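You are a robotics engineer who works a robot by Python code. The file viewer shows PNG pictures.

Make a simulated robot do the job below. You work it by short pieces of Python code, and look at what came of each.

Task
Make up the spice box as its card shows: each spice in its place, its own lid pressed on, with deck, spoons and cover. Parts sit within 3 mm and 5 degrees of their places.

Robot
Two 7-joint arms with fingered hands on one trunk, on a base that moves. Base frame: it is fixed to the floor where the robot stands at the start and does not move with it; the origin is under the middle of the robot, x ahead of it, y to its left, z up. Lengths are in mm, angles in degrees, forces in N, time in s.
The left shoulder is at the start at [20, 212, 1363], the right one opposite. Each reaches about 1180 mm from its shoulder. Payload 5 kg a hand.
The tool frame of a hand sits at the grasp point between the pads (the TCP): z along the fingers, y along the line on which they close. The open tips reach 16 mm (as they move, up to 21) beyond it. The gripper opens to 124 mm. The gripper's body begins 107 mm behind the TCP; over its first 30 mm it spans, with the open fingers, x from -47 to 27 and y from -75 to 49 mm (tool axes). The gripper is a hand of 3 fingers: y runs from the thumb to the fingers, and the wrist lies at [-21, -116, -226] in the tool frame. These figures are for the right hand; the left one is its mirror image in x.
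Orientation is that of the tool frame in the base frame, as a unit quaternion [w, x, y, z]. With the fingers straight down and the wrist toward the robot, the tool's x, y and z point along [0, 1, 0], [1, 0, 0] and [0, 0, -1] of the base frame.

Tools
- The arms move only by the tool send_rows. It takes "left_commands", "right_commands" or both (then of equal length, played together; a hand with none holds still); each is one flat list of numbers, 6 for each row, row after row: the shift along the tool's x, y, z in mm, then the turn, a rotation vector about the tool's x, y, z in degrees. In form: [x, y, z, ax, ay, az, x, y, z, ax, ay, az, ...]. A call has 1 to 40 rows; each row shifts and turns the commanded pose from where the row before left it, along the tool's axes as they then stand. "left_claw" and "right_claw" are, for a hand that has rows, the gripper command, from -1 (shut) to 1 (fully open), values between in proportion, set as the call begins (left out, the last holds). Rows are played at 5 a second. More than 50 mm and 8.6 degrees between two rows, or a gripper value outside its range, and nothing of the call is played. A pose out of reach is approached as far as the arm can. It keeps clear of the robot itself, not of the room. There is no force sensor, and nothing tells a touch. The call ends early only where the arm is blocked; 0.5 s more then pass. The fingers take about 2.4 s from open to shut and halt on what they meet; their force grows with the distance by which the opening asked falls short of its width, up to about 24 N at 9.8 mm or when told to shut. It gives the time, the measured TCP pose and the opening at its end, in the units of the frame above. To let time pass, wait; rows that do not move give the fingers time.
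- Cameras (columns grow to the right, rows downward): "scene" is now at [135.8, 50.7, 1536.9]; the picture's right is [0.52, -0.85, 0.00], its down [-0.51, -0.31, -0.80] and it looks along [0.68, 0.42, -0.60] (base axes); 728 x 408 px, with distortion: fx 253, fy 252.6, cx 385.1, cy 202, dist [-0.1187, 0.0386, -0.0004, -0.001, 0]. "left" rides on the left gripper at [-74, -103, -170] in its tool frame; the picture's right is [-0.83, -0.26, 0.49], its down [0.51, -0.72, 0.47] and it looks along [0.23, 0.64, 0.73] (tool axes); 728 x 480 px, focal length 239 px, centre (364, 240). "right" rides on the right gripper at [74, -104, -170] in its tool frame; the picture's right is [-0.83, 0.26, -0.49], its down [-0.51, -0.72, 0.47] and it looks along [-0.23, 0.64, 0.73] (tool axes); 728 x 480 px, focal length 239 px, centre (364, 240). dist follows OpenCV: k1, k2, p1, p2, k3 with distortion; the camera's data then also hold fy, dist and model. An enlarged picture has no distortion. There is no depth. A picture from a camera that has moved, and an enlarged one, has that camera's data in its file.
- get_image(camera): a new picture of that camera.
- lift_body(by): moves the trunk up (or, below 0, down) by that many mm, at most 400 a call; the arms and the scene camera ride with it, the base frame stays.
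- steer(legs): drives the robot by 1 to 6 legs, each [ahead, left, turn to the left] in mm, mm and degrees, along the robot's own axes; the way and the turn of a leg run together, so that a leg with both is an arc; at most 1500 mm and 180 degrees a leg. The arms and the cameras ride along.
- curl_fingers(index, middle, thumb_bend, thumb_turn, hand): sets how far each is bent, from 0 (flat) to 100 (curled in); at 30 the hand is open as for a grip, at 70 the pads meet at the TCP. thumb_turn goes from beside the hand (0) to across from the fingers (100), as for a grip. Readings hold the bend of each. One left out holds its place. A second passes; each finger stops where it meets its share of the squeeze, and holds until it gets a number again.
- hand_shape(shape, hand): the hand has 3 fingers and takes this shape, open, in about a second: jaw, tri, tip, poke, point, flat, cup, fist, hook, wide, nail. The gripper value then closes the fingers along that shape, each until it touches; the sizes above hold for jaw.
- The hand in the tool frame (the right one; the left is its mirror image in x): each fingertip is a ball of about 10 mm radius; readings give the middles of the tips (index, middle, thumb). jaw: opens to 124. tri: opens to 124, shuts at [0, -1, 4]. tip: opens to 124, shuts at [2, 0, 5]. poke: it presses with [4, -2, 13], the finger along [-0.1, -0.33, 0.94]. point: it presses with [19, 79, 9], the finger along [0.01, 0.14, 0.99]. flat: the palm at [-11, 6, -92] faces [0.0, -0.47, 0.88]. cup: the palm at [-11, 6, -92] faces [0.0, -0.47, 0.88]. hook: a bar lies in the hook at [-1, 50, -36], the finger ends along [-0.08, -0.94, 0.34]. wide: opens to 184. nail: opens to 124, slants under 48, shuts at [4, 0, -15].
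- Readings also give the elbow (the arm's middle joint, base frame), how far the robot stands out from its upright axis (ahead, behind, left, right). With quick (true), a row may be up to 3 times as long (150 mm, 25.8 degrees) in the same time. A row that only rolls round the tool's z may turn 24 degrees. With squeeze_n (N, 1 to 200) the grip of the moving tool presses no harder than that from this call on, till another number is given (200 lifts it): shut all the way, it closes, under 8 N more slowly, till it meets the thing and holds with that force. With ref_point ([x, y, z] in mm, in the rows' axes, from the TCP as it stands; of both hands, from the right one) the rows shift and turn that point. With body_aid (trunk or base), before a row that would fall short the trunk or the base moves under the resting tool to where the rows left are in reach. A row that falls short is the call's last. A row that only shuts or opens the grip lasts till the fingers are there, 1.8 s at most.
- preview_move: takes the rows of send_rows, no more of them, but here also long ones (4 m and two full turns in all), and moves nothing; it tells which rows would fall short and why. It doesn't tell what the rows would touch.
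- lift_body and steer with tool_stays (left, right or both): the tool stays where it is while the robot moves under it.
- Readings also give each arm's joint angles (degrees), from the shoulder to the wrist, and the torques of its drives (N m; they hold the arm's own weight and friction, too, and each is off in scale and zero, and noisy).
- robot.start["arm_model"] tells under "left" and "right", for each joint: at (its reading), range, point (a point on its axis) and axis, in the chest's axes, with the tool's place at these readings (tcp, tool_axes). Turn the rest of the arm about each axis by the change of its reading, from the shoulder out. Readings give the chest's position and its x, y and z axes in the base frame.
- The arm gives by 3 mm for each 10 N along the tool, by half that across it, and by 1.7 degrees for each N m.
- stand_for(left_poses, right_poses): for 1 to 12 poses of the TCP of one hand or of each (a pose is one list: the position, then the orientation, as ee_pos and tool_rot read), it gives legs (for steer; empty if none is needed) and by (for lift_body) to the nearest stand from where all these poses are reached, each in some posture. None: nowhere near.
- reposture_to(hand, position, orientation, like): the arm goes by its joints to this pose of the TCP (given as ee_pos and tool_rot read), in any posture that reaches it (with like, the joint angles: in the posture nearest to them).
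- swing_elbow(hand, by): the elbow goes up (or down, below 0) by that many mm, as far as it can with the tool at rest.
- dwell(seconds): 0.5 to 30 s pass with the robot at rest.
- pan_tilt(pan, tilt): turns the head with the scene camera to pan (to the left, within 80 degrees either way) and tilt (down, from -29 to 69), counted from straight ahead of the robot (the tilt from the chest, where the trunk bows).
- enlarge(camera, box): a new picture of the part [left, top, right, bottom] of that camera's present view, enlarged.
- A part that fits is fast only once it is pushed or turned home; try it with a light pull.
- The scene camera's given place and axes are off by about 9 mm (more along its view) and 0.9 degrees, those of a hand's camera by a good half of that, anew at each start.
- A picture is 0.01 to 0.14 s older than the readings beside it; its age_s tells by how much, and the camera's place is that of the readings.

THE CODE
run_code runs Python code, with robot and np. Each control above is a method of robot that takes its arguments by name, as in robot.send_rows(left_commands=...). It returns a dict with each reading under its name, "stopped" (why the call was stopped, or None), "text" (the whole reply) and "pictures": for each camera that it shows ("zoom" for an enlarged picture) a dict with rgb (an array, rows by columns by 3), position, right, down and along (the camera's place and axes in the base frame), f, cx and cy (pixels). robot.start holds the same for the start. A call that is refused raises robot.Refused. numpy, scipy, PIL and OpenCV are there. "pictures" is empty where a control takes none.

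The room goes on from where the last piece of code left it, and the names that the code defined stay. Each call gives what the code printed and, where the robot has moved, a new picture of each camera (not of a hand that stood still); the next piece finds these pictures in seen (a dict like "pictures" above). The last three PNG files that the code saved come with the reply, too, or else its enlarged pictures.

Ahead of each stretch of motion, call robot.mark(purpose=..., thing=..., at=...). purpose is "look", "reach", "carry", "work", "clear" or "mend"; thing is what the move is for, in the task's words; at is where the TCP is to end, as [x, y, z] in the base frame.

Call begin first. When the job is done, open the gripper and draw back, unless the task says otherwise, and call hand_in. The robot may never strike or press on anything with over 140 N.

Request:
begin()

```text
The code runs in /workdir/runs/start0.
time_s: 0.0
left_ee_pos: [690.0, 336.6, 1100.3]
left_tool_rot: [0.0, 0.707, 0.708, 0.001]
left_gripper_width: 123.4
left_shape: jaw
left_bend: [30.0, 30.0, 30.0, 97.0]
left_fingertips: [[-8.6, 70.5, 3.8], [15.4, 71.3, 4.7], [0.4, -71.6, 2.0]]
left_joint angles: [46.7, 47.5, -20.5, 112.0, 43.0, -89.6, 29.8]
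left_joint torques: [30.92, 19.15, 13.06, 7.6, -0.6, 1.27, 0.28]
left_elbow: [242.1, 554.8, 1114.5]
right_ee_pos: [663.6, -205.2, 1131.4]
right_tool_rot: [0.001, 0.707, 0.707, 0.0]
right_gripper_width: 123.9
right_shape: jaw
right_bend: [30.0, 30.0, 30.0, 97.0]
right_fingertips: [[9.2, 70.4, 4.4], [-16.8, 72.1, 5.2], [0.4, -72.7, 2.5]]
right_joint angles: [66.0, 49.6, -47.2, 119.4, -134.1, 91.2, -128.0]
right_joint torques: [36.15, 10.63, 18.5, 4.67, -0.77, -1.04, 0.31]
right_elbow: [302.9, -557.0, 1195.0]
trunk travel left (down, up): [-545.0, 18.0]
robot x, y, heading: [1.5, -1.5, 0.1]
stands out: [786.0, 260.0, 653.0, 653.0]
chest position: [-0.7, 1.0, 1366.7]
chest axes: [[0.9812, 0.0, -0.1929], [0.0, 1.0, 0.0], [0.1929, 0.0, 0.9812]]
head pan, tilt: [31.4, 36.8]
at 0 s; pictures: scene, right, left
```

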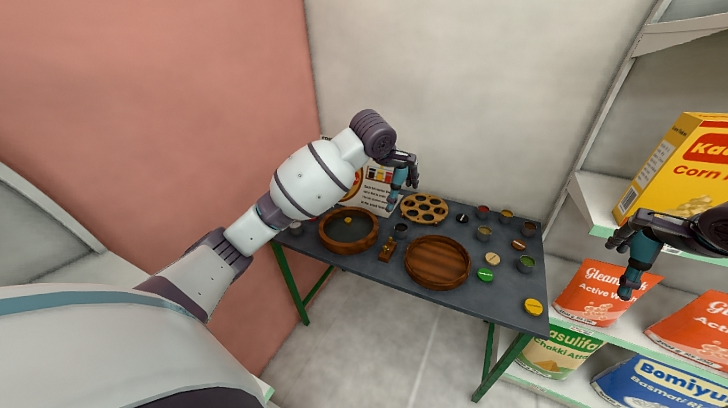

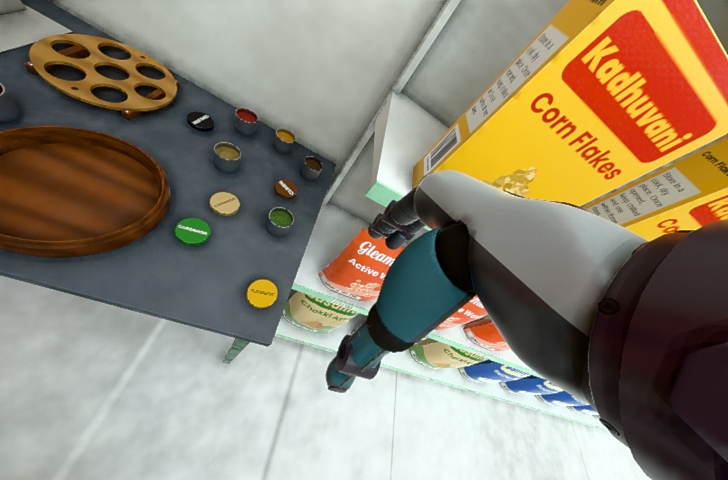

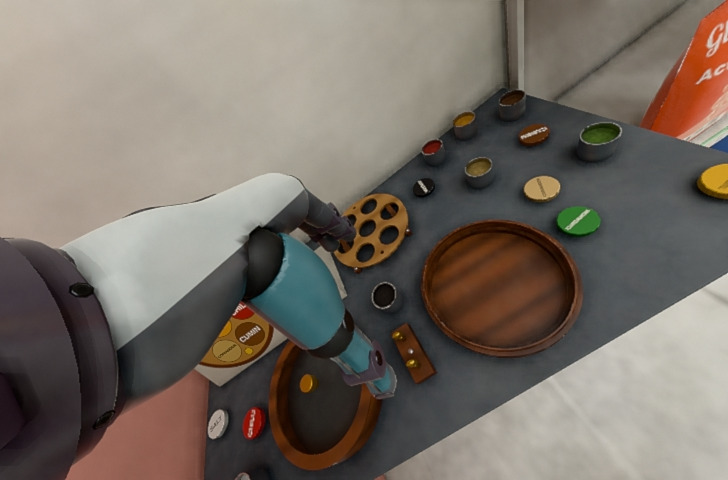

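```python
import pickle, json
from PIL import Image
S=robot.start
print(S.keys())
for k,v in S['pictures'].items():
    print(k,{a:(b if a!='rgb' else b.shape) for a,b in v.items()})
print(S['arm_model'])
print(S['text'])
r=robot.enlarge(camera='scene',box=[260,120,420,280])
print(r['text'])
print({a:(b if a!='rgb' else b.shape) for a,b in r['pictures']['zoom'].items()})
r=robot.enlarge(camera='scene',box=[390,180,560,330])
r=robot.enlarge(camera='left',box=[180,240,400,480])
```

```text
dict_keys(['stopped', 'text', 'time_s', 'left_ee_pos', 'left_tool_rot', 'left_gripper_width', 'left_shape', 'left_bend', 'left_fingertips', 'left_joint angles', 'left_joint torques', 'left_elbow', 'right_ee_pos', 'right_tool_rot', 'right_gripper_width', 'right_shape', 'right_bend', 'right_fingertips', 'right_joint angles', 'right_joint torques', 'right_elbow', 'trunk travel left (down, up)', 'robot x, y, heading', 'stands out', 'chest position', 'chest axes', 'head pan, tilt', 'pictures', 'arm_model'])
scene {'position': array([ 135.8,   50.7, 1536.9]), 'right': array([ 0.5207, -0.8537,  0.    ]), 'down': array([-0.5117, -0.3121, -0.8005]), 'along': array([ 0.6834,  0.4168, -0.5993]), 'f': 253.0, 'cx': 385.1, 'cy': 202.0, 'fy': 252.6, 'dist': array([-0.1187,  0.0386, -0.0004, -0.001 ,  0.    ]), 'model': 'radial', 'age_s': 0.039, 'rgb': (408, 728, 3)}
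right {'position': array([ 558.7, -132.5, 1300.6]), 'right': array([ 0.2617, -0.8298,  0.4928]), 'down': array([-0.7211, -0.5075, -0.4716]), 'along': array([ 0.6415, -0.232 , -0.7312]), 'f': 239.2, 'cx': 364.0, 'cy': 240.0, 'age_s': 0.034, 'rgb': (480, 728, 3)}
left {'position': array([ 587.8,  263.1, 1271.3]), 'right': array([-0.2622, -0.8304, -0.4915]), 'down': array([-0.7225,  0.5066, -0.4704]), 'along': array([ 0.6396,  0.2318, -0.7328]), 'f': 239.2, 'cx': 364.0, 'cy': 240.0, 'age_s': 0.046, 'rgb': (480, 728, 3)}
{'left': {'at': [46.75, 47.51, -20.55, 111.98, 42.99, -89.57, 29.77], 'range': [[-66.0, 170.0], [-23.0, 147.0], [-147.0, 147.0], [2.0, 144.0], [-164.0, 164.0], [-115.0, 115.0], [-172.0, 172.0]], 'point': [[20.0, 127.9, 0.0], [20.0, 211.7, 0.0], [90.6, 317.6, -66.4], [285.2, 556.0, -203.3], [395.5, 507.3, -121.3], [571.3, 358.4, 71.2], [612.2, 358.4, 34.5]], 'axis': [[0.0, -1.0, 0.0], [0.6852, 0.0, 0.7283], [-0.492, -0.7374, 0.4629], [0.2624, -0.6325, -0.7287], [-0.5856, 0.4959, -0.6413], [-0.3311, -0.8684, -0.3692], [-0.7443, -0.0001, 0.6679]], 'slides': [False, False, False, False, False, False, False], 'tcp': [728.3, 337.0, -127.8], 'tool_axes': [[-0.0006, 1.0, -0.0004], [0.9813, 0.0006, 0.1925], [0.1925, -0.0003, -0.9813]]}, 'right': {'at': [66.05, 49.61, -47.22, 119.42, -134.15, 91.21, -127.95], 'range': [[-66.0, 170.0], [-23.0, 147.0], [-147.0, 147.0], [2.0, 144.0], [-164.0, 164.0], [-115.0, 115.0], [-172.0, 172.0]], 'point': [[20.0, -128.0, 0.0], [20.0, -211.7, 0.0], [105.0, -321.0, -37.8], [331.6, -559.0, -111.7], [419.7, -463.0, -46.3], [538.0, -226.3, 95.5], [579.0, -226.3, 58.9]], 'axis': [[0.0, -1.0, 0.0], [-0.4059, 0.0, -0.9139], [0.5922, -0.7616, -0.2631], [-0.1748, -0.4401, 0.8808], [0.3942, 0.7884, 0.4722], [-0.5257, 0.6149, -0.5878], [0.7454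, -0.0001, -0.6667]], 'slides': [False, False, False, False, False, False, False], 'tcp': [695.4, -204.9, -103.2], 'tool_axes': [[0.0, 1.0, -0.0001], [0.981, 0.0001, 0.1941], [0.1941, -0.0001, -0.981]]}}
time_s: 0.0
left_ee_pos: [690.0, 336.6, 1100.3]
left_tool_rot: [0.0, 0.707, 0.708, 0.001]
left_gripper_width: 123.4
left_shape: jaw
left_bend: [30.0, 30.0, 30.0, 97.0]
left_fingertips: [[-8.6, 70.5, 3.8], [15.4, 71.3, 4.7], [0.4, -71.6, 2.0]]
left_joint angles: [46.7, 47.5, -20.5, 112.0, 43.0, -89.6, 29.8]
left_joint torques: [30.92, 19.15, 13.06, 7.6, -0.6, 1.27, 0.28]
left_elbow: [242.1, 554.8, 1114.5]
right_ee_pos: [663.6, -205.2, 1131.4]
right_tool_rot: [0.001, 0.707, 0.707, 0.0]
right_gripper_width: 123.9
right_shape: jaw
right_bend: [30.0, 30.0, 30.0, 97.0]
right_fingertips: [[9.2, 70.4, 4.4], [-16.8, 72.1, 5.2], [0.4, -72.7, 2.5]]
right_joint angles: [66.0, 49.6, -47.2, 119.4, -134.1, 91.2, -128.0]
right_joint torques: [36.15, 10.63, 18.5, 4.67, -0.77, -1.04, 0.31]
right_elbow: [302.9, -557.0, 1195.0]
trunk travel left (down, up): [-545.0, 18.0]
robot x, y, heading: [1.5, -1.5, 0.1]
stands out: [786.0, 260.0, 653.0, 653.0]
chest position: [-0.7, 1.0, 1366.7]
chest axes: [[0.9812, 0.0, -0.1929], [0.0, 1.0, 0.0], [0.1929, 0.0, 0.9812]]
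head pan, tilt: [31.4, 36.8]
2.45 times; it has an f, cx and cy of its own
{'position': array([ 135.8,   50.7, 1536.9]), 'right': array([ 0.5207, -0.8537,  0.    ]), 'down': array([-0.5117, -0.3121, -0.8005]), 'along': array([ 0.6834,  0.4168, -0.5993]), 'f': 620.8, 'cx': 479.9, 'cy': 209.4, 'age_s': 0.039, 'rgb': (409, 728, 3)}
at 0 s; pictures: 002_zoom.png, 003_zoom.png, 004_zoom.png
```

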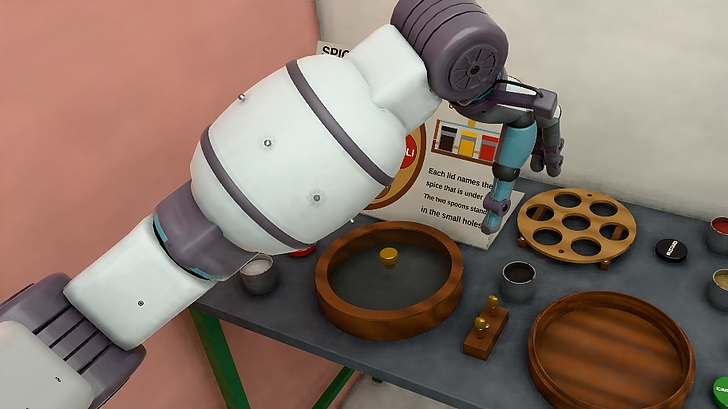

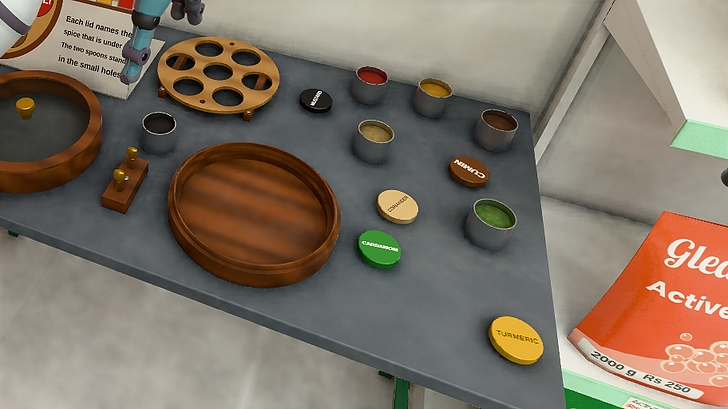

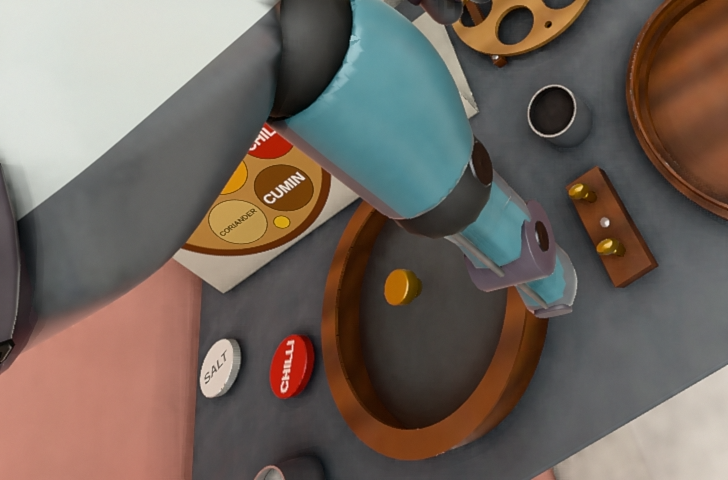

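```python
import cv2
from scipy.spatial.transform import Rotation as Rot
np.set_printoptions(precision=1,suppress=True,linewidth=150)
def ray(c,u,v):
    fy=c.get('fy',c['f'])
    if 'dist' in c and c['dist'] is not None:
        K=np.array([[c['f'],0,c['cx']],[0,fy,c['cy']],[0,0,1.]])
        p=cv2.undistortPointsIter(np.array([[[u,v]]],float),K,np.array(c['dist'],float),None,None,(3,100,1e-9))[0,0]
    else: p=np.array([(u-c['cx'])/c['f'],(v-c['cy'])/fy])
    d=p[0]*np.array(c['right'])+p[1]*np.array(c['down'])+np.array(c['along'])
    return np.array(c['position'],float),d/np.linalg.norm(d)
def onz(c,u,v,z):
    o,d=ray(c,u,v); return o+d*(z-o[2])/d[2]
def proj(c,P):
    P=np.atleast_2d(np.array(P,float))-c['position']
    x=P@c['right'];y=P@c['down'];z=P@c['along']
    x=x/z;y=y/z
    if 'dist' in c and c['dist'] is not None:
        k1,k2,p1,p2,k3=c['dist'];r2=x*x+y*y;g=1+k1*r2+k2*r2*r2+k3*r2**3
        x,y=x*g+2*p1*x*y+p2*(r2+2*x*x),y*g+p1*(r2+2*y*y)+2*p2*x*y
    return np.stack([c['f']*x+c['cx'],c.get('fy',c['f'])*y+c['cy']],1)
def tri(obs):
    A=np.zeros((3,3));b=np.zeros(3);R=[]
    for c,u,v in obs:
        o,d=ray(c,u,v);M=np.eye(3)-np.outer(d,d);A+=M;b+=M@o;R.append((o,M))
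    P=np.linalg.solve(A,b)
    return P,np.array([np.linalg.norm(M@(P-o)) for o,M in R])
P0=S['pictures'];sc,rc,lc=P0['scene'],P0['right'],P0['left']
for n,o in dict(turm=[(sc,533.5,306),(rc,262,292),(lc,718,180)],card=[(sc,485,274),(rc,192,230),(lc,578,219)],cor=[(sc,492,258),(rc,225,202),(lc,542,187)],
   must=[(sc,462,217),(rc,200,119),(lc,424,186)],cum=[(sc,518,244),(rc,287,187),(lc,534,133)],corner=[(sc,541,222),(rc,335,152),(lc,503,88)],
   knob=[(sc,348,219),(lc,307,383)],mtin=[(sc,401,227),(lc,384,294)]).items():
    print(n,*tri(o))
for n,p in dict(fr=(549,337),br=(541,222),fl=(271,241),box=(437,260),deck=(424,207),sp=(387,248),salt=(295,226)).items(): print(n,onz(sc,*p,770))
```

```text
turm [ 737.9 -133.1  804.6] [9.8 6.3 4.2]
card [775.8  37.8 819.9] [6.  3.5 3.2]
cor [865.1  32.9 818.4] [5.6 3.9 3.1]
must [1030.9  205.2  823.6] [5.4 2.8 4.1]
cum [996.2 -45.1 816.3] [4.6 4.6 2.8]
corner [1186.4 -102.9  831.6] [19.8 23.9 14.4]
knob [700.9 567.6 893.8] [3. 3.]
mtin [805.3 390.1 853. ] [4.8 4.8]
fr [ 679.6 -210.1  770. ]
br [1261.2 -133.8  770. ]
fl [517.5 855.6 770. ]
box [792.6 213.8 770. ]
deck [1075.2  398.4  770. ]
sp [746.5 414.  770. ]
salt [641.1 838.8 770. ]
at 0 s; pictures: none, as the robot has not moved
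```

```python
for n,p in dict(fr=(549,337),br=(541,222),fl=(271,241),box=(437,265),deck=(424,211),sp=(387,250),salt=(295,230)).items(): print(n,onz(sc,*p,805))
for n,p in dict(legL=(307,325),legR=(476,401),wall=(262,375),shelf=(268,397)).items(): print(n,onz(sc,*p,0))
robot.mark(purpose='look',thing='floor beside the table',at=[690,337,1100])
r=robot.pan_tilt(pan=65,tilt=55)
print(r['text'])
```

```text
fr [ 654.8 -198.2  805. ]
br [1209.8 -125.4  805. ]
fl [500.1 818.8 805. ]
box [740.6 197.2 805. ]
deck [1004.7  370.   805. ]
sp [709.6 392.  805. ]
salt [600.2 783.5 805. ]
legL [530.2 865.3   0. ]
legR [ 675.1 -167.7    0. ]
wall [179.6 868.4   0. ]
shelf [128.7 756.4   0. ]
time_s: 1.4
left_ee_pos: [690.0, 336.6, 1100.3]
left_tool_rot: [0.0, 0.707, 0.708, 0.001]
left_gripper_width: 123.4
left_shape: jaw
left_bend: [30.0, 30.0, 30.0, 97.0]
left_fingertips: [[-8.6, 70.5, 3.8], [15.4, 71.3, 4.7], [0.4, -71.6, 2.0]]
left_joint angles: [46.7, 47.5, -20.5, 112.0, 43.0, -89.6, 29.8]
left_joint torques: [30.46, 19.49, 11.87, 9.3, -0.87, 1.24, 0.26]
left_elbow: [242.1, 554.8, 1114.5]
right_ee_pos: [663.6, -205.2, 1131.4]
right_tool_rot: [0.001, 0.707, 0.707, 0.0]
right_gripper_width: 123.7
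right_shape: jaw
right_bend: [30.0, 30.0, 30.0, 97.0]
right_fingertips: [[9.2, 70.4, 4.4], [-16.8, 72.1, 5.2], [0.4, -72.7, 2.5]]
right_joint angles: [66.0, 49.6, -47.2, 119.4, -134.1, 91.2, -128.0]
right_joint torques: [36.12, 11.37, 19.37, 4.75, -0.76, -1.15, 0.23]
right_elbow: [302.9, -557.0, 1195.0]
trunk travel left (down, up): [-545.0, 18.0]
robot x, y, heading: [1.5, -1.5, 0.1]
stands out: [786.0, 260.0, 653.0, 653.0]
chest position: [-0.7, 1.0, 1366.7]
chest axes: [[0.9812, 0.0, -0.1929], [0.0, 1.0, 0.0], [0.1929, 0.0, 0.9812]]
head pan, tilt: [65.0, 55.0]
at 1 s; pictures: scene
```

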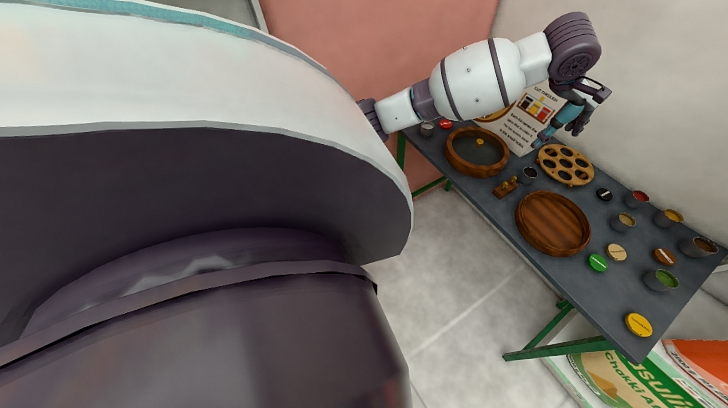

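```python
Z={}
def zoom(cam,box,name=None):
    r=robot.enlarge(camera=cam,box=[float(b) for b in box]);c=r['pictures']['zoom']
    if name: Z[name]=c
    return c
sc2=seen['scene']
print({a:b for a,b in sc2.items() if a!='rgb'})
zoom('scene',[465,80,585,160],'a_card');zoom('scene',[500,130,620,200],'a_deck');zoom('scene',[490,185,610,260],'a_box')
```

```text
{'position': array([  86.4,   72. , 1508.7]), 'right': array([ 0.9, -0.4,  0. ]), 'down': array([-0.3, -0.7, -0.6]), 'along': array([ 0.2,  0.5, -0.8]), 'f': 253.0, 'cx': 385.1, 'cy': 202.0, 'fy': 252.6, 'dist': array([-0.1,  0. , -0. , -0. ,  0. ]), 'model': 'radial', 'age_s': 0.025}
at 1 s; pictures: 007_zoom.png, 008_zoom.png, 009_zoom.png
```

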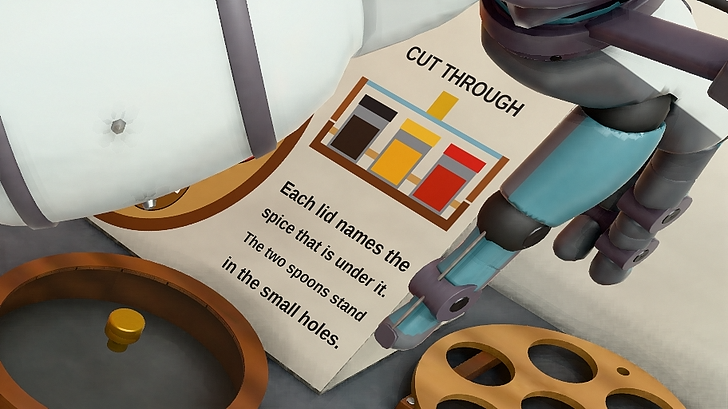

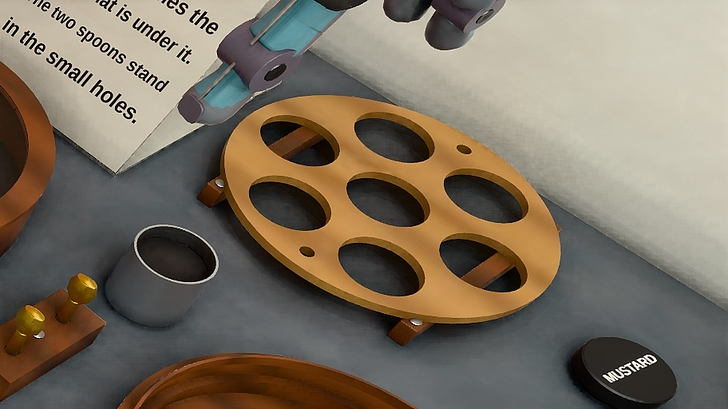

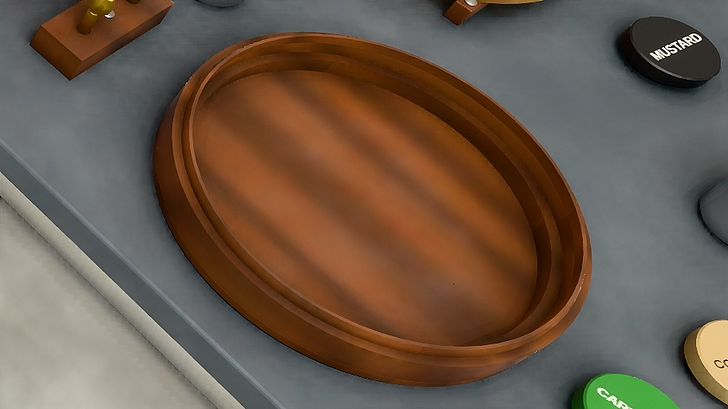

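```python
np.set_printoptions(precision=2,suppress=True,linewidth=150)
state=r
ST={}
def zoom(cam,box,name=None):
    r=robot.enlarge(camera=cam,box=[float(b) for b in box]);c=r['pictures']['zoom']
    c['cam']=cam;c['state']={k:v for k,v in state.items() if k not in('pictures','text')}
    if name: Z[name]=c
    return c
for k in Z: Z[k]['cam']='scene'
zoom('right',[10,20,200,130],'r0_deck');zoom('right',[170,90,340,250],'r0_tins');zoom('left',[400,80,640,240],'l0_tins')
```

```text
at 1 s; pictures: 010_zoom.png, 011_zoom.png, 012_zoom.png
```

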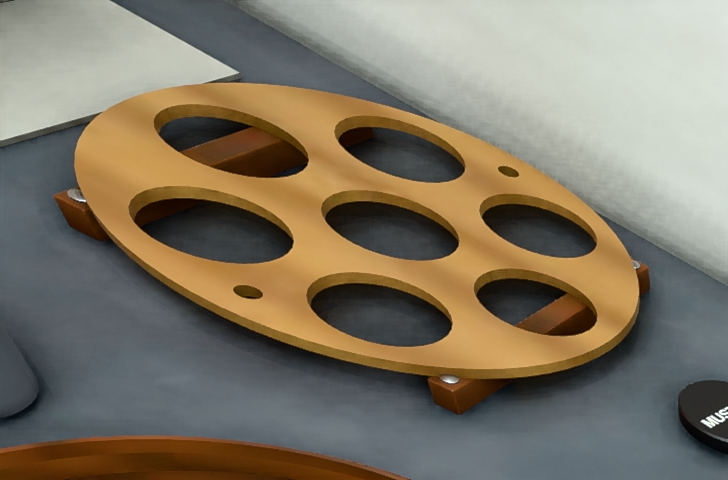

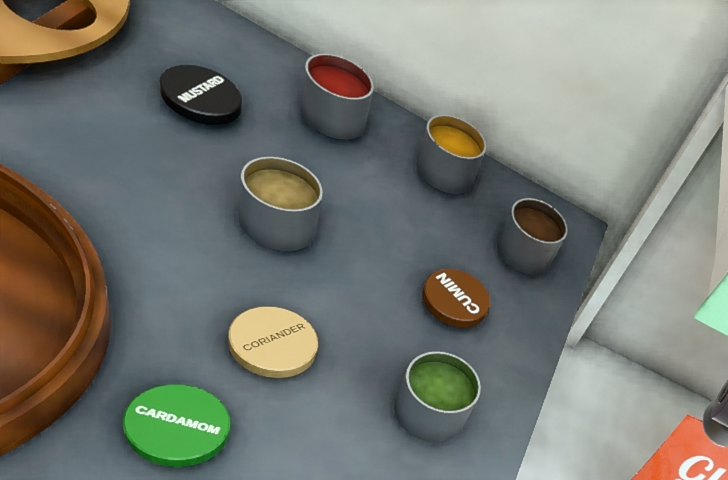

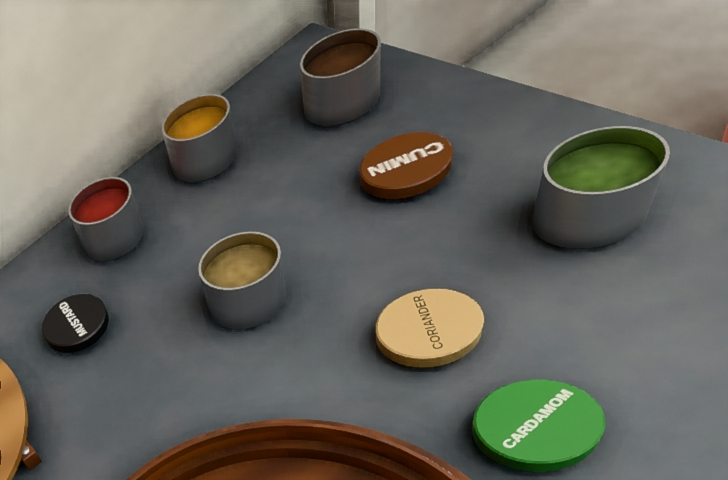

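```python
zoom('left',[400,205,610,365],'l0_box');zoom('left',[350,275,470,395],'l0_sp');zoom('left',[315,185,445,280],'l0_deck')
```

```text
at 1 s; pictures: 013_zoom.png, 014_zoom.png, 015_zoom.png
```

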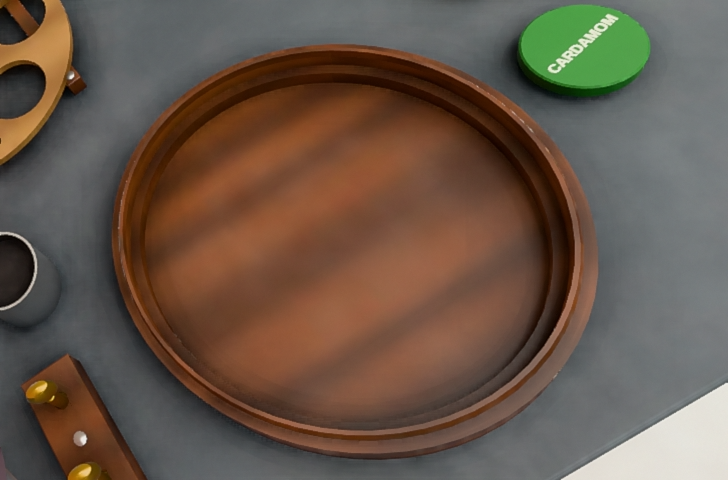

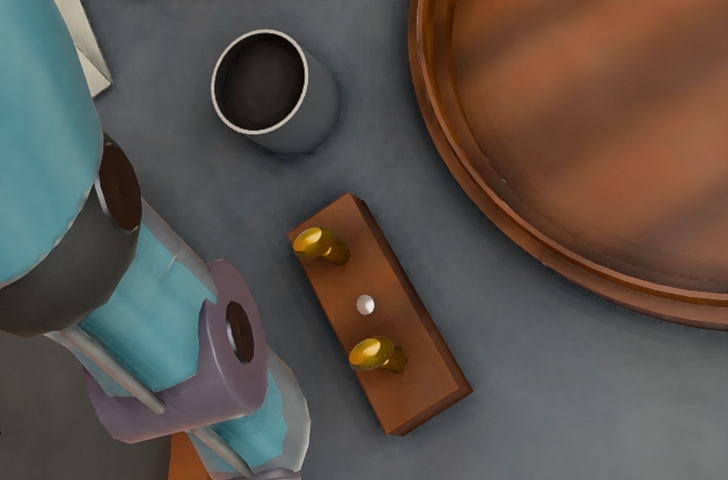

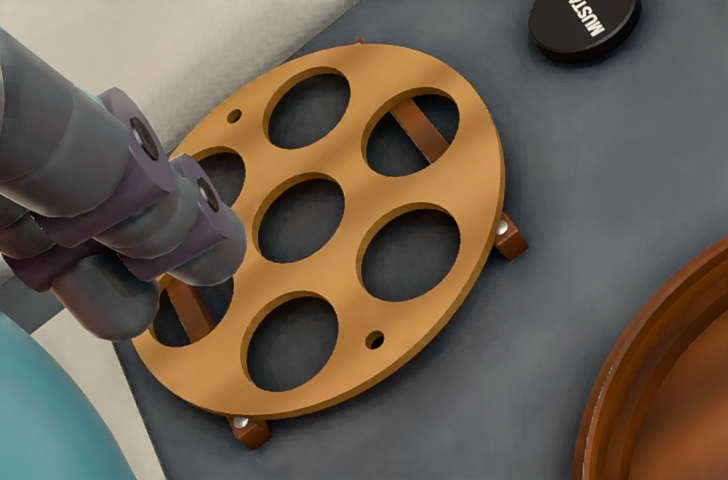

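```python
for k in Z: print(k,Z[k]['position'],Z[k]['f'],Z[k]['cx'],Z[k]['cy'],Z[k]['along'])
D={'H3':[(486,197),(538,226),(307,108)],'H4':[(484,264),(535,302),(411,131)],'H5':[(382,268),(380,309),(408,251)],'H6':[(289,205),(211,225),(290,341)],'C':[(388,201),(390,225),(299,218)],'sA':[(464,149),(508,172),(234,116)],'sB':[(307,251),(248,292),(374,340)]}
for n,o in D.items():
    ob=[(Z[k],*p) for k,p in zip(['a_deck','r0_deck','l0_deck'],o)]
    print(n,*tri(ob),tri(ob[1:]))
T={'chilli':[(339,76),(101,200)],'turm':[(456,136),(196,117)],'cumin':[(539,220),(341,53)],'cor':[(281,183),(240,260)],'card':[(443,382),(605,160)],'Lmust':[(201,91),(75,319)],'Lcum':[(457,294),(406,162)],'Lcor':[(273,338),(430,324)],'Lcard':[(177,421),(539,420)]}
for n,o in T.items(): print(n,*tri([(Z[k],*p) for k,p in zip(['r0_tins','l0_tins'],o)]))
```

```text
a_card [  86.4   72.  1508.7] 1145.3 -313.6 602.0 [ 0.24  0.52 -0.82]
a_deck [  86.4   72.  1508.7] 1318.4 -614.2 415.1 [ 0.24  0.52 -0.82]
a_box [  86.4   72.  1508.7] 1263.9 -516.8 91.7 [ 0.24  0.52 -0.82]
r0_deck [ 558.7 -132.6 1300.6] 916.3 1356.4 872.2 [ 0.64 -0.23 -0.73]
r0_tins [ 558.7 -132.6 1300.6] 717.5 691.0 450.0 [ 0.64 -0.23 -0.73]
l0_tins [ 587.8  263.1 1271.3] 717.5 -104.0 480.0 [ 0.64  0.23 -0.73]
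l0_box [ 587.8  263.1 1271.3] 717.5 -59.0 105.0 [ 0.64  0.23 -0.73]
l0_sp [ 587.8  263.1 1271.3] 956.6 180.0 -140.0 [ 0.64  0.23 -0.73]
l0_deck [ 587.8  263.1 1271.3] 1208.4 283.2 277.9 [ 0.64  0.23 -0.73]
H3 [1069.12  349.89  832.74] [8.03 0.86 7.58] (array([1076.73,  358.67,  824.26]), array([1.61, 1.61]))
H4 [1013.05  306.02  833.16] [8.11 1.   7.42] (array([1018.89,  313.71,  825.36]), array([1.57, 1.57]))
H5 [947.49 332.56 833.47] [7.85 0.73 7.65] (array([953.18, 341.09, 824.79]), array([1.76, 1.76]))
H6 [936.1  401.94 834.49] [7.17 0.96 7.59] (array([942.98, 412.44, 824.63]), array([1.82, 1.82]))
C [1002.38  375.89  833.82] [7.73 0.94 7.8 ] (array([1009.87,  385.65,  824.5 ]), array([1.91, 1.91]))
sA [1096.42  390.21  832.32] [7.51 0.33 7.36] (array([1105.18,  399.79,  823.17]), array([1.36, 1.36]))
sB [913.29 364.42 833.21] [7.02 0.59 7.52] (array([919.05, 373.62, 823.25]), array([1.86, 1.86]))
chilli [1106.63  138.84  850.59] [1.45 1.45]
turm [1128.68   38.96  850.05] [1.34 1.34]
cumin [1094.16  -62.7   850.24] [1.47 1.47]
cor [965.19  98.54 850.7 ] [1.52 1.52]
card [883.43 -78.43 849.23] [1.26 1.26]
Lmust [1035.73  209.04  817.02] [1.29 1.29]
Lcum [993.33 -41.42 816.34] [2.03 2.03]
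Lcor [864.24  36.32 817.24] [1.93 1.93]
Lcard [775.73  40.83 817.84] [1.78 1.78]
at 1 s; pictures: none, as the robot has not moved
```

```python
robot.mark(purpose='look',thing='shelf and wall at the left',at=[690,337,1100])
state=robot.pan_tilt(pan=75,tilt=18)
sc3=state['pictures'].get('scene') or robot.get_image(camera='scene')['pictures']['scene']
print({a:b for a,b in sc3.items() if a!='rgb'})
```

```text
{'position': array([  80.1,  101.9, 1570.6]), 'right': array([ 0.97, -0.26,  0.  ]), 'down': array([-0.08, -0.3 , -0.95]), 'along': array([ 0.25,  0.92, -0.31]), 'f': 253.0, 'cx': 385.1, 'cy': 202.0, 'fy': 252.6, 'dist': array([-0.12,  0.04, -0.  , -0.  ,  0.  ]), 'model': 'radial', 'age_s': 0.017}
at 3 s; pictures: scene
```

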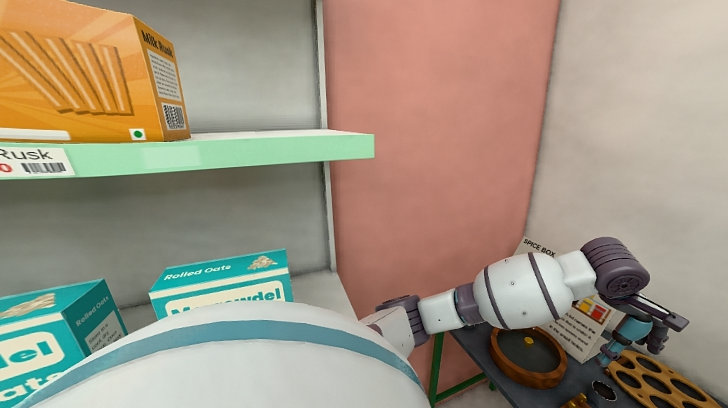

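```python
print(tri([(sc,105,250),(sc3,337,271)]))
print('corner wall',ray(sc,320,134),ray(sc3,524,235),ray(sc,304,0),ray(sc3,560,0))
print('corner',tri([(sc,321,134),(sc3,525,236)]))
for p in [(374,134),(374,158),(328,130),(337,271),(358,320),(0,182),(325,20)]:
    o,d=ray(sc3,*p);print(p,d,[ (o+d*(y-o[1])/d[1]).round() for y in (600,700,900,1000)])
for p in [(262,375),(300,325),(275,358)]: print(onz(sc,*p,0))
for p in [(268,397),(274,388),(262,380)]: print([onz(sc,*p,z).round() for z in (100,200,500,800)])
print('table',[onz(sc2,*p,807).round() for p in [(640,364),(400,133),(520,250),(727,250)]])
print('floor',[onz(sc2,*p,0).round() for p in [(413,199),(450,184),(504,357)]])
# right shelves
for n,o in dict(shelfcorner=[(sc,590,233),(rc,366,197)],flakes=[(sc,612,211),(rc,412,190)]).items(): print(n,*tri(o))
```

```text
(array([ 108.24,  757.73, 1147.07]), array([1.09, 1.09]))
corner wall (array([ 135.8,   50.7, 1536.9]), array([ 0.64,  0.68, -0.36])) (array([  80.1,  101.9, 1570.6]), array([ 0.68,  0.63, -0.38])) (array([ 135.8,   50.7, 1536.9]), array([0.69, 0.72, 0.07])) (array([  80.1,  101.9, 1570.6]), array([0.69, 0.64, 0.34]))
corner (array([ 935.52,  888.28, 1094.58]), array([0.77, 0.77]))
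(374, 134) [ 0.22  0.97 -0.05] [array([ 191.,  600., 1546.]), array([ 214.,  700., 1541.]), array([ 259.,  900., 1531.]), array([ 281., 1000., 1527.])]
(374, 158) [ 0.22  0.97 -0.14] [array([ 191.,  600., 1499.]), array([ 213.,  700., 1484.]), array([ 258.,  900., 1456.]), array([ 280., 1000., 1441.])]
(328, 130) [ 0.05  1.   -0.03] [array([ 103.,  600., 1555.]), array([ 108.,  700., 1552.]), array([ 117.,  900., 1546.]), array([ 121., 1000., 1543.])]
(337, 271) [ 0.04  0.84 -0.54] [array([ 102.,  600., 1250.]), array([ 106.,  700., 1185.]), array([ 115.,  900., 1056.]), array([ 120., 1000.,  992.])]
(358, 320) [ 0.09  0.72 -0.69] [array([ 144.,  600., 1097.]), array([ 156.,  700., 1002.]), array([182., 900., 812.]), array([ 195., 1000.,  717.])]
(0, 182) [-0.68  0.72 -0.12] [array([-392.,  600., 1486.]), array([-487.,  700., 1469.]), array([-677.,  900., 1436.]), array([-772., 1000., 1419.])]
(325, 20) [0.05 0.94 0.33] [array([ 107.,  600., 1744.]), array([ 112.,  700., 1778.]), array([ 123.,  900., 1848.]), array([ 128., 1000., 1882.])]
[179.6  868.42   0.  ]
[505.71 902.56   0.  ]
[280.91 878.64   0.  ]
[array([129., 710., 100.]), array([130., 665., 200.]), array([131., 527., 500.]), array([132., 389., 800.])]
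[array([171., 716., 100.]), array([169., 670., 200.]), array([161., 531., 500.]), array([154., 392., 800.])]
[array([162., 796., 100.]), array([160., 744., 200.]), array([154., 589., 500.]), array([149., 433., 800.])]
table [array([ 662., -200.,  807.]), array([503., 815., 807.]), array([596., 177., 807.]), array([1209., -118.,  807.])]
floor [array([731., 968.,   0.]), array([1061.,  972.,    0.]), array([ 681., -155.,    0.])]
shelfcorner [ 802.97 -179.38 1097.4 ] [0.31 0.31]
flakes [ 590.92 -129.78 1286.34] [13.43 13.43]
at 3 s; pictures: none, as the robot has not moved
```

```python
from scipy.ndimage import map_coordinates, gaussian_filter
from scipy.optimize import least_squares
from PIL import ImageDraw
def crop(c,box,s=4,name='crop.png',circ=(),pts=()):
    im=Image.fromarray(c['rgb']).crop(box).resize(((box[2]-box[0])*s,(box[3]-box[1])*s),Image.BICUBIC)
    d=ImageDraw.Draw(im)
    for C in circ:
        t=np.linspace(0,2*np.pi,90);P=np.stack([C[0]+C[3]*np.cos(t),C[1]+C[3]*np.sin(t),C[2]+0*t],1)
        for u,v in proj(c,P):
            x,y=(u+.5-box[0])*s,(v+.5-box[1])*s;d.ellipse([x-1,y-1,x+1,y+1],fill=(0,255,255))
    for u,v in pts:
        x,y=(u+.5-box[0])*s,(v+.5-box[1])*s;d.ellipse([x-1,y-1,x+1,y+1],fill=(255,0,255))
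    if name: im.save(name)
    return im
zoom('right',[168,208,216,252],'r0_Lcard');zoom('right',[256,198,306,244],'r0_Tcard');zoom('right',[120,170,200,240],'r0_boxedge')
```

```text
at 3 s; pictures: 019_zoom.png, 020_zoom.png, 021_zoom.png
```

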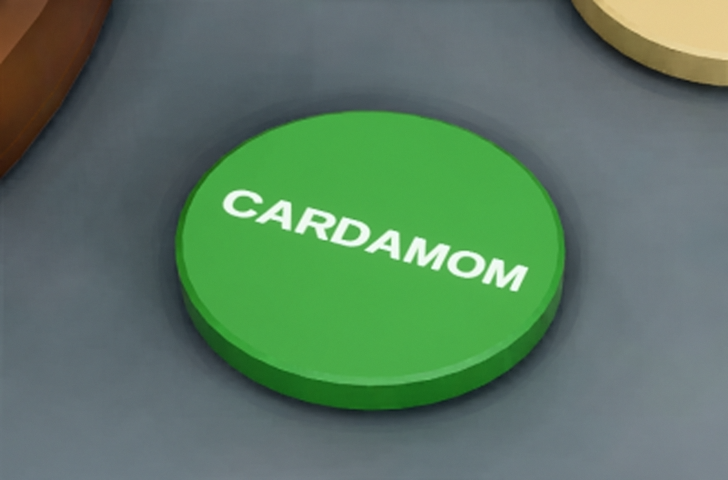

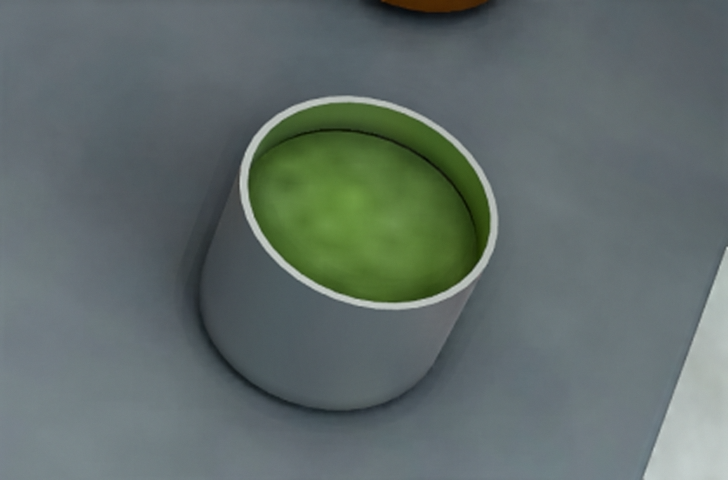

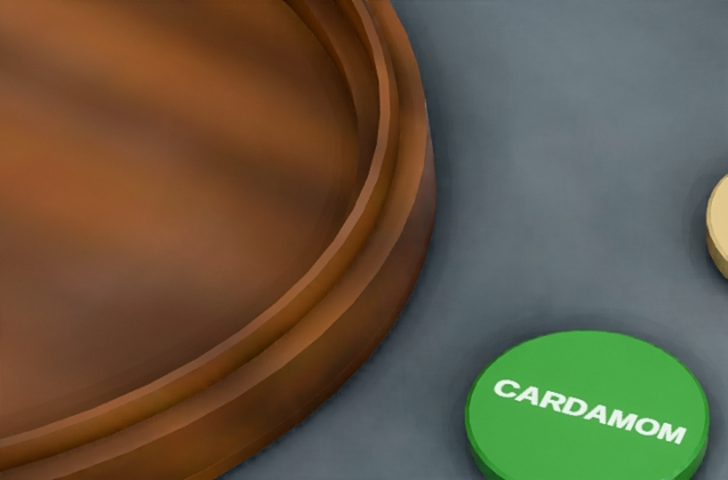

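```python
def circ_pts(C,t): return np.stack([C[0]+C[3]*np.cos(t),C[1]+C[3]*np.sin(t),C[2]+0*t],1)
def cres(c,uv,C):
    "signed px distance of image points from the projected horizontal circle C=(x,y,z,r)"
    uv=np.asarray(uv,float)
    d=((uv[:,:1]-c['cx'])/c['f'])*c['right']+((uv[:,1:]-c['cy'])/c['f'])*c['down']+c['along']
    P=c['position']+d*((C[2]-c['position'][2])/d[:,2:])
    t=np.arctan2(P[:,1]-C[1],P[:,0]-C[0])
    q=proj(c,circ_pts(C,t));q2=proj(c,circ_pts(C,t+1e-3));tg=q2-q;tg/=np.linalg.norm(tg,axis=1)[:,None]
    return (uv-q)[:,0]*tg[:,1]-(uv-q)[:,1]*tg[:,0]
def fitc(c,uv,C,free):
    C=np.array(C,float)
    def f(p):
        D=C.copy();D[free]=p;return cres(c,uv,D)
    s=least_squares(f,C[free],loss='soft_l1',f_scale=0.7);C[free]=s.x
    return C,np.sqrt(np.mean(s.fun**2))
def edges(c,C,w=6,n=120,arc=(0,360),sign=0,sig=0.8,minG=3,chan=None):
    "edge points near circle C; arc in degrees (base frame); sign +1: brighter inside"
    img=gaussian_filter(c['rgb'].astype(float),(sig,sig,0))
    t=np.radians(np.linspace(arc[0],arc[1],n,endpoint=False))
    q=proj(c,circ_pts(C,t));q2=proj(c,circ_pts(C,t+1e-3));tg=q2-q;tg/=np.linalg.norm(tg,axis=1)[:,None]
    nr=np.stack([tg[:,1],-tg[:,0]],1);qo=proj(c,circ_pts([C[0],C[1],C[2],C[3]+1],t));nr*=np.sign(((qo-q)*nr).sum(1))[:,None]
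    s=np.arange(-w-1,w+1.01,0.25);out=[];H,W=img.shape[:2]
    for p,nn,tt in zip(q,nr,tg):
        L=p+s[:,None]*nn
        if L[:,0].min()<2 or L[:,1].min()<2 or L[:,0].max()>W-3 or L[:,1].max()>H-3: continue
        v=np.mean([np.stack([map_coordinates(img[...,k],[L[:,1]+j*tt[1],L[:,0]+j*tt[0]],order=1) for k in range(3)],1) for j in(-1,0,1)],0)
        g=v[4:]-v[:-4]
        if chan is not None: G=-(g@np.array(chan,float))
        elif sign: G=-sign*g.mean(1)
        else: G=np.linalg.norm(g,axis=1)/1.7
        i=np.argmax(G)
        if G[i]<minG or i<2 or i>len(G)-3: continue
        a,b=max(i-4,0),min(i+5,len(G));ww=np.clip(G[a:b]-0.6*G[i],0,None)
        out.append(p+nn*(ww@s[2:-2][a:b])/ww.sum())
    return np.array(out).reshape(-1,2)
def track(c,C,free=[0,1],ws=(10,4,2.5),**k):
    for w in ws:
        uv=edges(c,C,w=w,**k)
        if len(uv)<6: return np.array(C,float),uv,99
        C,e=fitc(c,uv,C,free)
    r=cres(c,uv,C);uv=uv[np.abs(r)<max(0.8,2.5*np.median(np.abs(r)))];C,e=fitc(c,uv,C,free)
    return C,uv,e
c=Z['r0_Tcard']
Ct,e=fitc(c,[(345,96),(240,185),(390,309),(498,222),(280,267),(450,130)],[883,-78,849.2,25],[0,1,3]);Ct,uv,e=track(c,Ct,[0,1,3],ws=(3,2),sign=1);print('tin top',Ct,e)
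Cb,e=fitc(c,[(201,300),(232,367),(340,410),(410,388)],Ct-[0,0,42,0],[2]);print('tin bottom',Cb,e)
print('inner',track(c,Ct-[0,0,0,1.5],[3],ws=(3,2),sign=-1)[0])
c=Z['r0_Lcard']
Cl,e=fitc(c,[(370,111),(183,240),(370,373),(558,240)],[776,41,817.8,26],[0,1,3]);print('lid top',Cl,e)
C2,e=fitc(c,[(176,250),(370,386),(565,250),(250,355)],Cl,[2,3]);print('lid bevel',C2,e)
C3,e=fitc(c,[(370,410),(250,378),(500,372)],C2-[0,0,8,0],[2]);print('lid bottom',C3,e)
c=Z['l0_deck']
Ch,e=fitc(c,[(418,203),(357,265),(395,301),(460,238)],[953,341,824.8,27],[0,1,3]);Ch,uv,e=track(c,Ch,[0,1,3],ws=(4,2),sign=-1);print('hole',Ch,e)
Cd,e=fitc(c,[(370,44),(500,170),(260,415),(132,335),(200,117),(430,322)],[1010,385,824.6,112],[0,1,3]);Cd,uv,e=track(c,Cd,[0,1,3],ws=(3,2),sign=1);print('deck',Cd,e)
print('deck underside',fitc(c,[(420,346),(350,397),(487,255)],Cd,[2]))
print('small',fitc(c,[(376,331),(365,342),(373,350),(384,338)],[919,373,824.6,5],[0,1,3]))
crop(c,(100,20,540,460),2,circ=[Cd,Ch])
```

```text
tin top [885.81 -78.75 849.2   26.55] 0.2648180292708241
tin bottom [885.81 -78.75 805.48  26.55] 1.2782371516690085
inner [885.81 -78.75 849.2   24.95]
lid top [778.87  41.04 817.8   26.47] 0.6292578971202792
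lid bevel [778.87  41.04 815.55  27.61] 0.18805619514163763
lid bottom [778.87  41.04 806.69  27.61] 1.6495138711561357
hole [951.55 341.54 824.8   27.33] 0.15417151173381657
deck [1008.58  385.93  824.6   110.34] 0.283203269038911
deck underside (array([1008.58,  385.93,  819.22,  110.34]), np.float64(1.0516257567087302))
small (array([915.35, 372.93, 824.6 ,   4.91]), np.float64(0.003525359151739752))
at 3 s; pictures: crop.png
```

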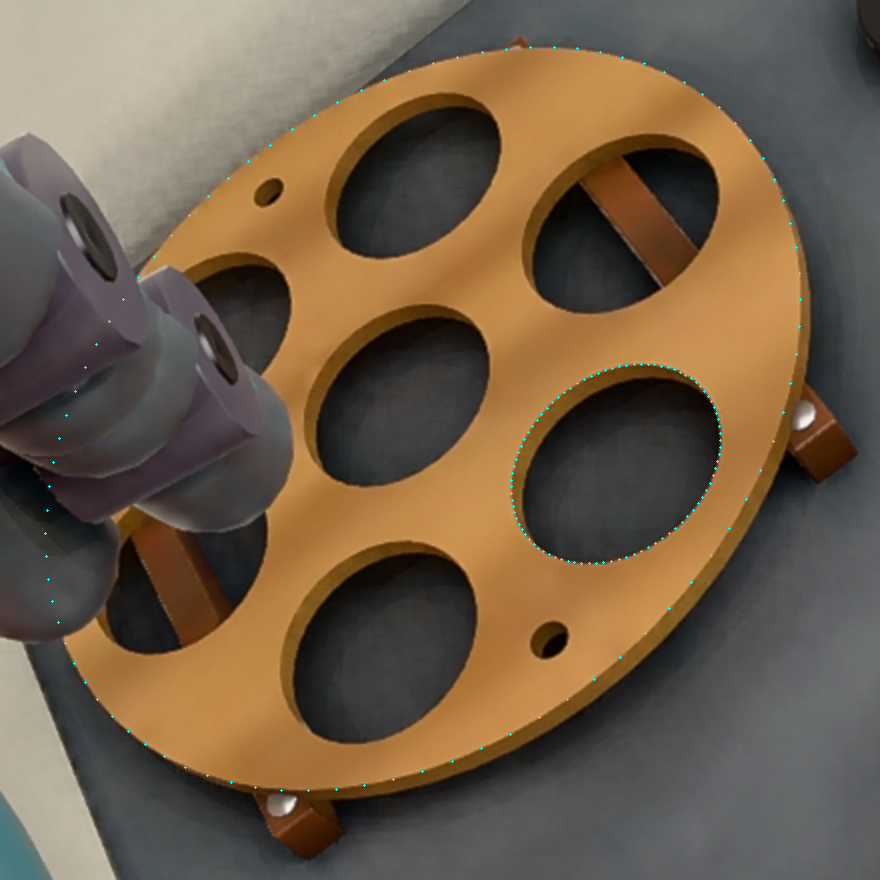

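```python
CAL={k:np.zeros(6) for k in('scene','left','right')}
def cor(c,cal=None):
    p=(cal or CAL)[c['cam']]
    R=np.stack([c['right'],c['down'],c['along']],1);U,_,V=np.linalg.svd(R);R=U@V
    R2=R@Rot.from_rotvec(np.radians(p[3:6])).as_matrix()
    d=dict(c);d['position']=c['position']+R@p[:3];d['right'],d['down'],d['along']=R2.T
    return d
FULL={}
def full(cam):
    c=robot.get_image(camera=cam)['pictures'][cam];c['cam']=cam;FULL[cam]=c;return c
def aim(cam,C,m=1.35,name=None):
    c=cor(FULL[cam]);q=proj(c,circ_pts(C,np.linspace(0,6.3,30)));H,W=c['rgb'].shape[:2]
    ce=(q.min(0)+q.max(0))/2;h=np.maximum((q.max(0)-q.min(0))/2*m,8)
    b=[max(ce[0]-h[0],0),max(ce[1]-h[1],0),min(ce[0]+h[0],W),min(ce[1]+h[1],H)]
    return zoom(cam,b,name)
OBS=[]  # (camera dict, feature name, uv, pose id)
def addobs(c,name,uv,pid):
    OBS.append(({k:v for k,v in c.items() if k!='rgb'},name,np.array(uv),pid))
F={'T_chilli':[1107,139,850.3,26.4],'T_turm':[1129,39,850,26.4],'T_cumin':[1095,-63,850,26.4],'T_cor':[966,98.5,850.5,26.4],'T_card':[885,-78.5,849.3,26.4],'T_must':[812,393,850,26.4]}
full('left');full('right')
def sheet(ims,name='sheet.png',cols=4,w=364,h=240):
    sh=Image.new('RGB',(cols*w,((len(ims)+cols-1)//cols)*h))
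    for i,im in enumerate(ims): sh.paste(im.resize((w,h)),((i%cols)*w,(i//cols)*h))
    sh.save(name)
def view(c,circ=(),pts=()):
    H,W=c['rgb'].shape[:2];return crop(c,(0,0,W,H),1,None,circ,pts)
def tinrim(c,C,w0=14):
    "bright rim: find its ridge, then the outer edge"
    img=gaussian_filter(c['rgb'].astype(float).min(2),1.0)
    t=np.linspace(0,2*np.pi,80,endpoint=False);best=None
    ridge=img-gaussian_filter(img,5)
    for step,n in((1.0,w0),(0.25,4)):
        best=None
        for dx in np.arange(-n,n+1)*step:
            for dy in np.arange(-n,n+1)*step:
                q=proj(c,circ_pts([C[0]+dx,C[1]+dy,C[2],C[3]-0.8],t));s=map_coordinates(ridge,[q[:,1],q[:,0]],order=1).clip(-30,30).mean()
                if best is None or s>best[0]: best=(s,dx,dy)
        C=np.array([C[0]+best[1],C[1]+best[2],C[2],C[3]])
    return track(c,C,[0,1,3],ws=(4,2.5),sign=1)
ims=[]
for cam in('left','right'):
    for n,C in F.items():
        if cam=='right' and n=='T_must': continue
        c=aim(cam,C,1.7);Cn,uv,e=tinrim(cor(c),C);print(cam,n,Cn,len(uv),round(e,2));addobs(c,n,uv,cam+'0');ims.append(view(cor(c),pts=uv))
sheet(ims)
```

```text
left T_chilli [1105.48  140.36  850.3    26.54] 115 0.39
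left T_turm [1127.15   40.07  850.     26.54] 94 0.41
left T_cumin [1093.22  -61.51  850.     26.52] 91 0.33
left T_cor [963.93  99.73 850.5   26.51] 120 0.31
left T_card [882.39 -77.87 849.3   26.51] 120 0.39
left T_must [803.68 397.07 850.    26.7 ] 120 0.19
right T_chilli [1109.79  139.    850.3    26.6 ] 109 0.34
right T_turm [1131.19   38.53  850.     26.6 ] 112 0.31
right T_cumin [1096.92  -63.4   850.     26.56] 116 0.34
right T_cor [967.83  98.1  850.5   26.54] 109 0.42
right T_card [885.72 -78.93 849.3   26.58] 113 0.34
at 3 s; pictures: sheet.png
```

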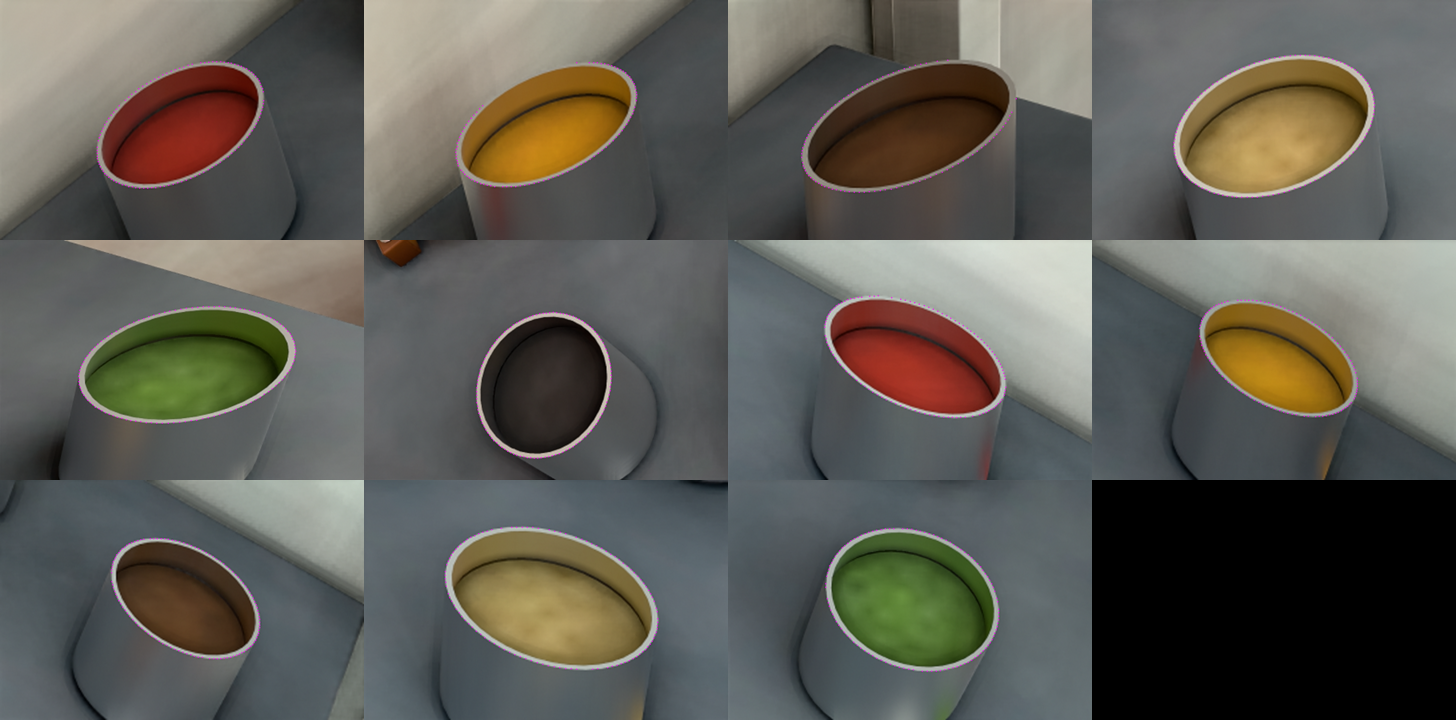

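```python
HA={'H2':30,'H1':90,'H6':150,'H5':210,'H4':270,'H3':330}
def deckfeat(x,y,z,a,pitch=72,rh=27.4,ro=110.4,ps=94,rs=4.9):
    f={'C':[x,y,z,rh],'O':[x,y,z,ro]}
    for k,b in HA.items(): f[k]=[x+pitch*np.cos(np.radians(a+b)),y+pitch*np.sin(np.radians(a+b)),z,rh]
    for k,b in(('sA',0),('sB',180)): f[k]=[x+ps*np.cos(np.radians(a+b)),y+ps*np.sin(np.radians(a+b)),z,rs]
    return f
ims=[]
for key,pid,ce,hs in(('r0_deck','right0',(390,225),['C','H1','H2','H3','H4','H5','H6']),('l0_deck','left0',(299,218),['C','H3','H4','H5','H6']),('a_deck','scene1',(388,201),['C','H1','H2','H3','H4','H5','H6'])):
    c=Z[key];p=onz(c,*ce,824.6);f=deckfeat(p[0],p[1],824.6,8);allp=[]
    for h in hs+['O']:
        if h=='O': Cn,uv,e=track(c,f[h],[0,1,3],ws=(5,2.5,2),chan=(1,0.5,-0.5),n=200)
        else: Cn,uv,e=track(c,f[h],[0,1,3],ws=(6,3,2),chan=(-1,-0.5,0.5))
        print(key,h,Cn,len(uv),round(e,2));allp+=list(uv)
        if e<0.6: addobs(c,'D0_'+h,uv,pid)
    ims.append(view(c,pts=allp))
sheet(ims,cols=2,w=728,h=480)
c=aim('left',[748,207,838,128],1.05,'l0_box2');crop(c,(0,0,728,480),2,'box.png')
c=zoom('left',[545,255,595,305],'l0_boxe')
```

```text
r0_deck C [1013.37  386.72  824.6    27.38] 120 0.19
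r0_deck H1 [1003.84  458.41  824.6    27.4 ] 120 0.16
r0_deck H2 [1070.59  431.35  824.6    27.4 ] 120 0.18
r0_deck H3 [1080.07  359.67  824.6    27.35] 120 0.17
r0_deck H4 [1022.9   315.15  824.6    27.33] 120 0.15
r0_deck H5 [956.24 342.14 824.6   27.36] 120 0.18
r0_deck H6 [946.68 413.73 824.6   27.39] 120 0.19
r0_deck O [1013.31  386.5   824.6   110.41] 183 0.5
l0_deck C [1008.73  386.    824.6    27.36] 115 0.15
l0_deck H3 [1075.47  359.01  824.6    27.31] 116 0.15
l0_deck H4 [1018.43  314.64  824.6    27.31] 117 0.16
l0_deck H5 [951.73 341.57 824.6   27.33] 118 0.18
l0_deck H6 [939.29 411.85 824.6   25.16] 99 0.96
l0_deck O [1008.59  385.95  824.6   110.35] 160 0.26
a_deck C [1019.35  374.58  824.6    27.3 ] 120 0.1
a_deck H1 [1009.16  445.63  824.6    27.27] 117 0.11
a_deck H2 [1075.62  418.5   824.6    27.26] 116 0.11
a_deck H3 [1085.85  347.45  824.6    27.28] 115 0.11
a_deck H4 [1029.56  303.45  824.6    27.31] 119 0.12
a_deck H5 [963.01 330.56 824.6   27.31] 112 0.12
a_deck H6 [952.88 401.7  824.6   27.3 ] 72 0.08
a_deck O [1019.3   374.49  824.6   109.83] 197 0.36
at 3 s; pictures: sheet.png, box.png
```

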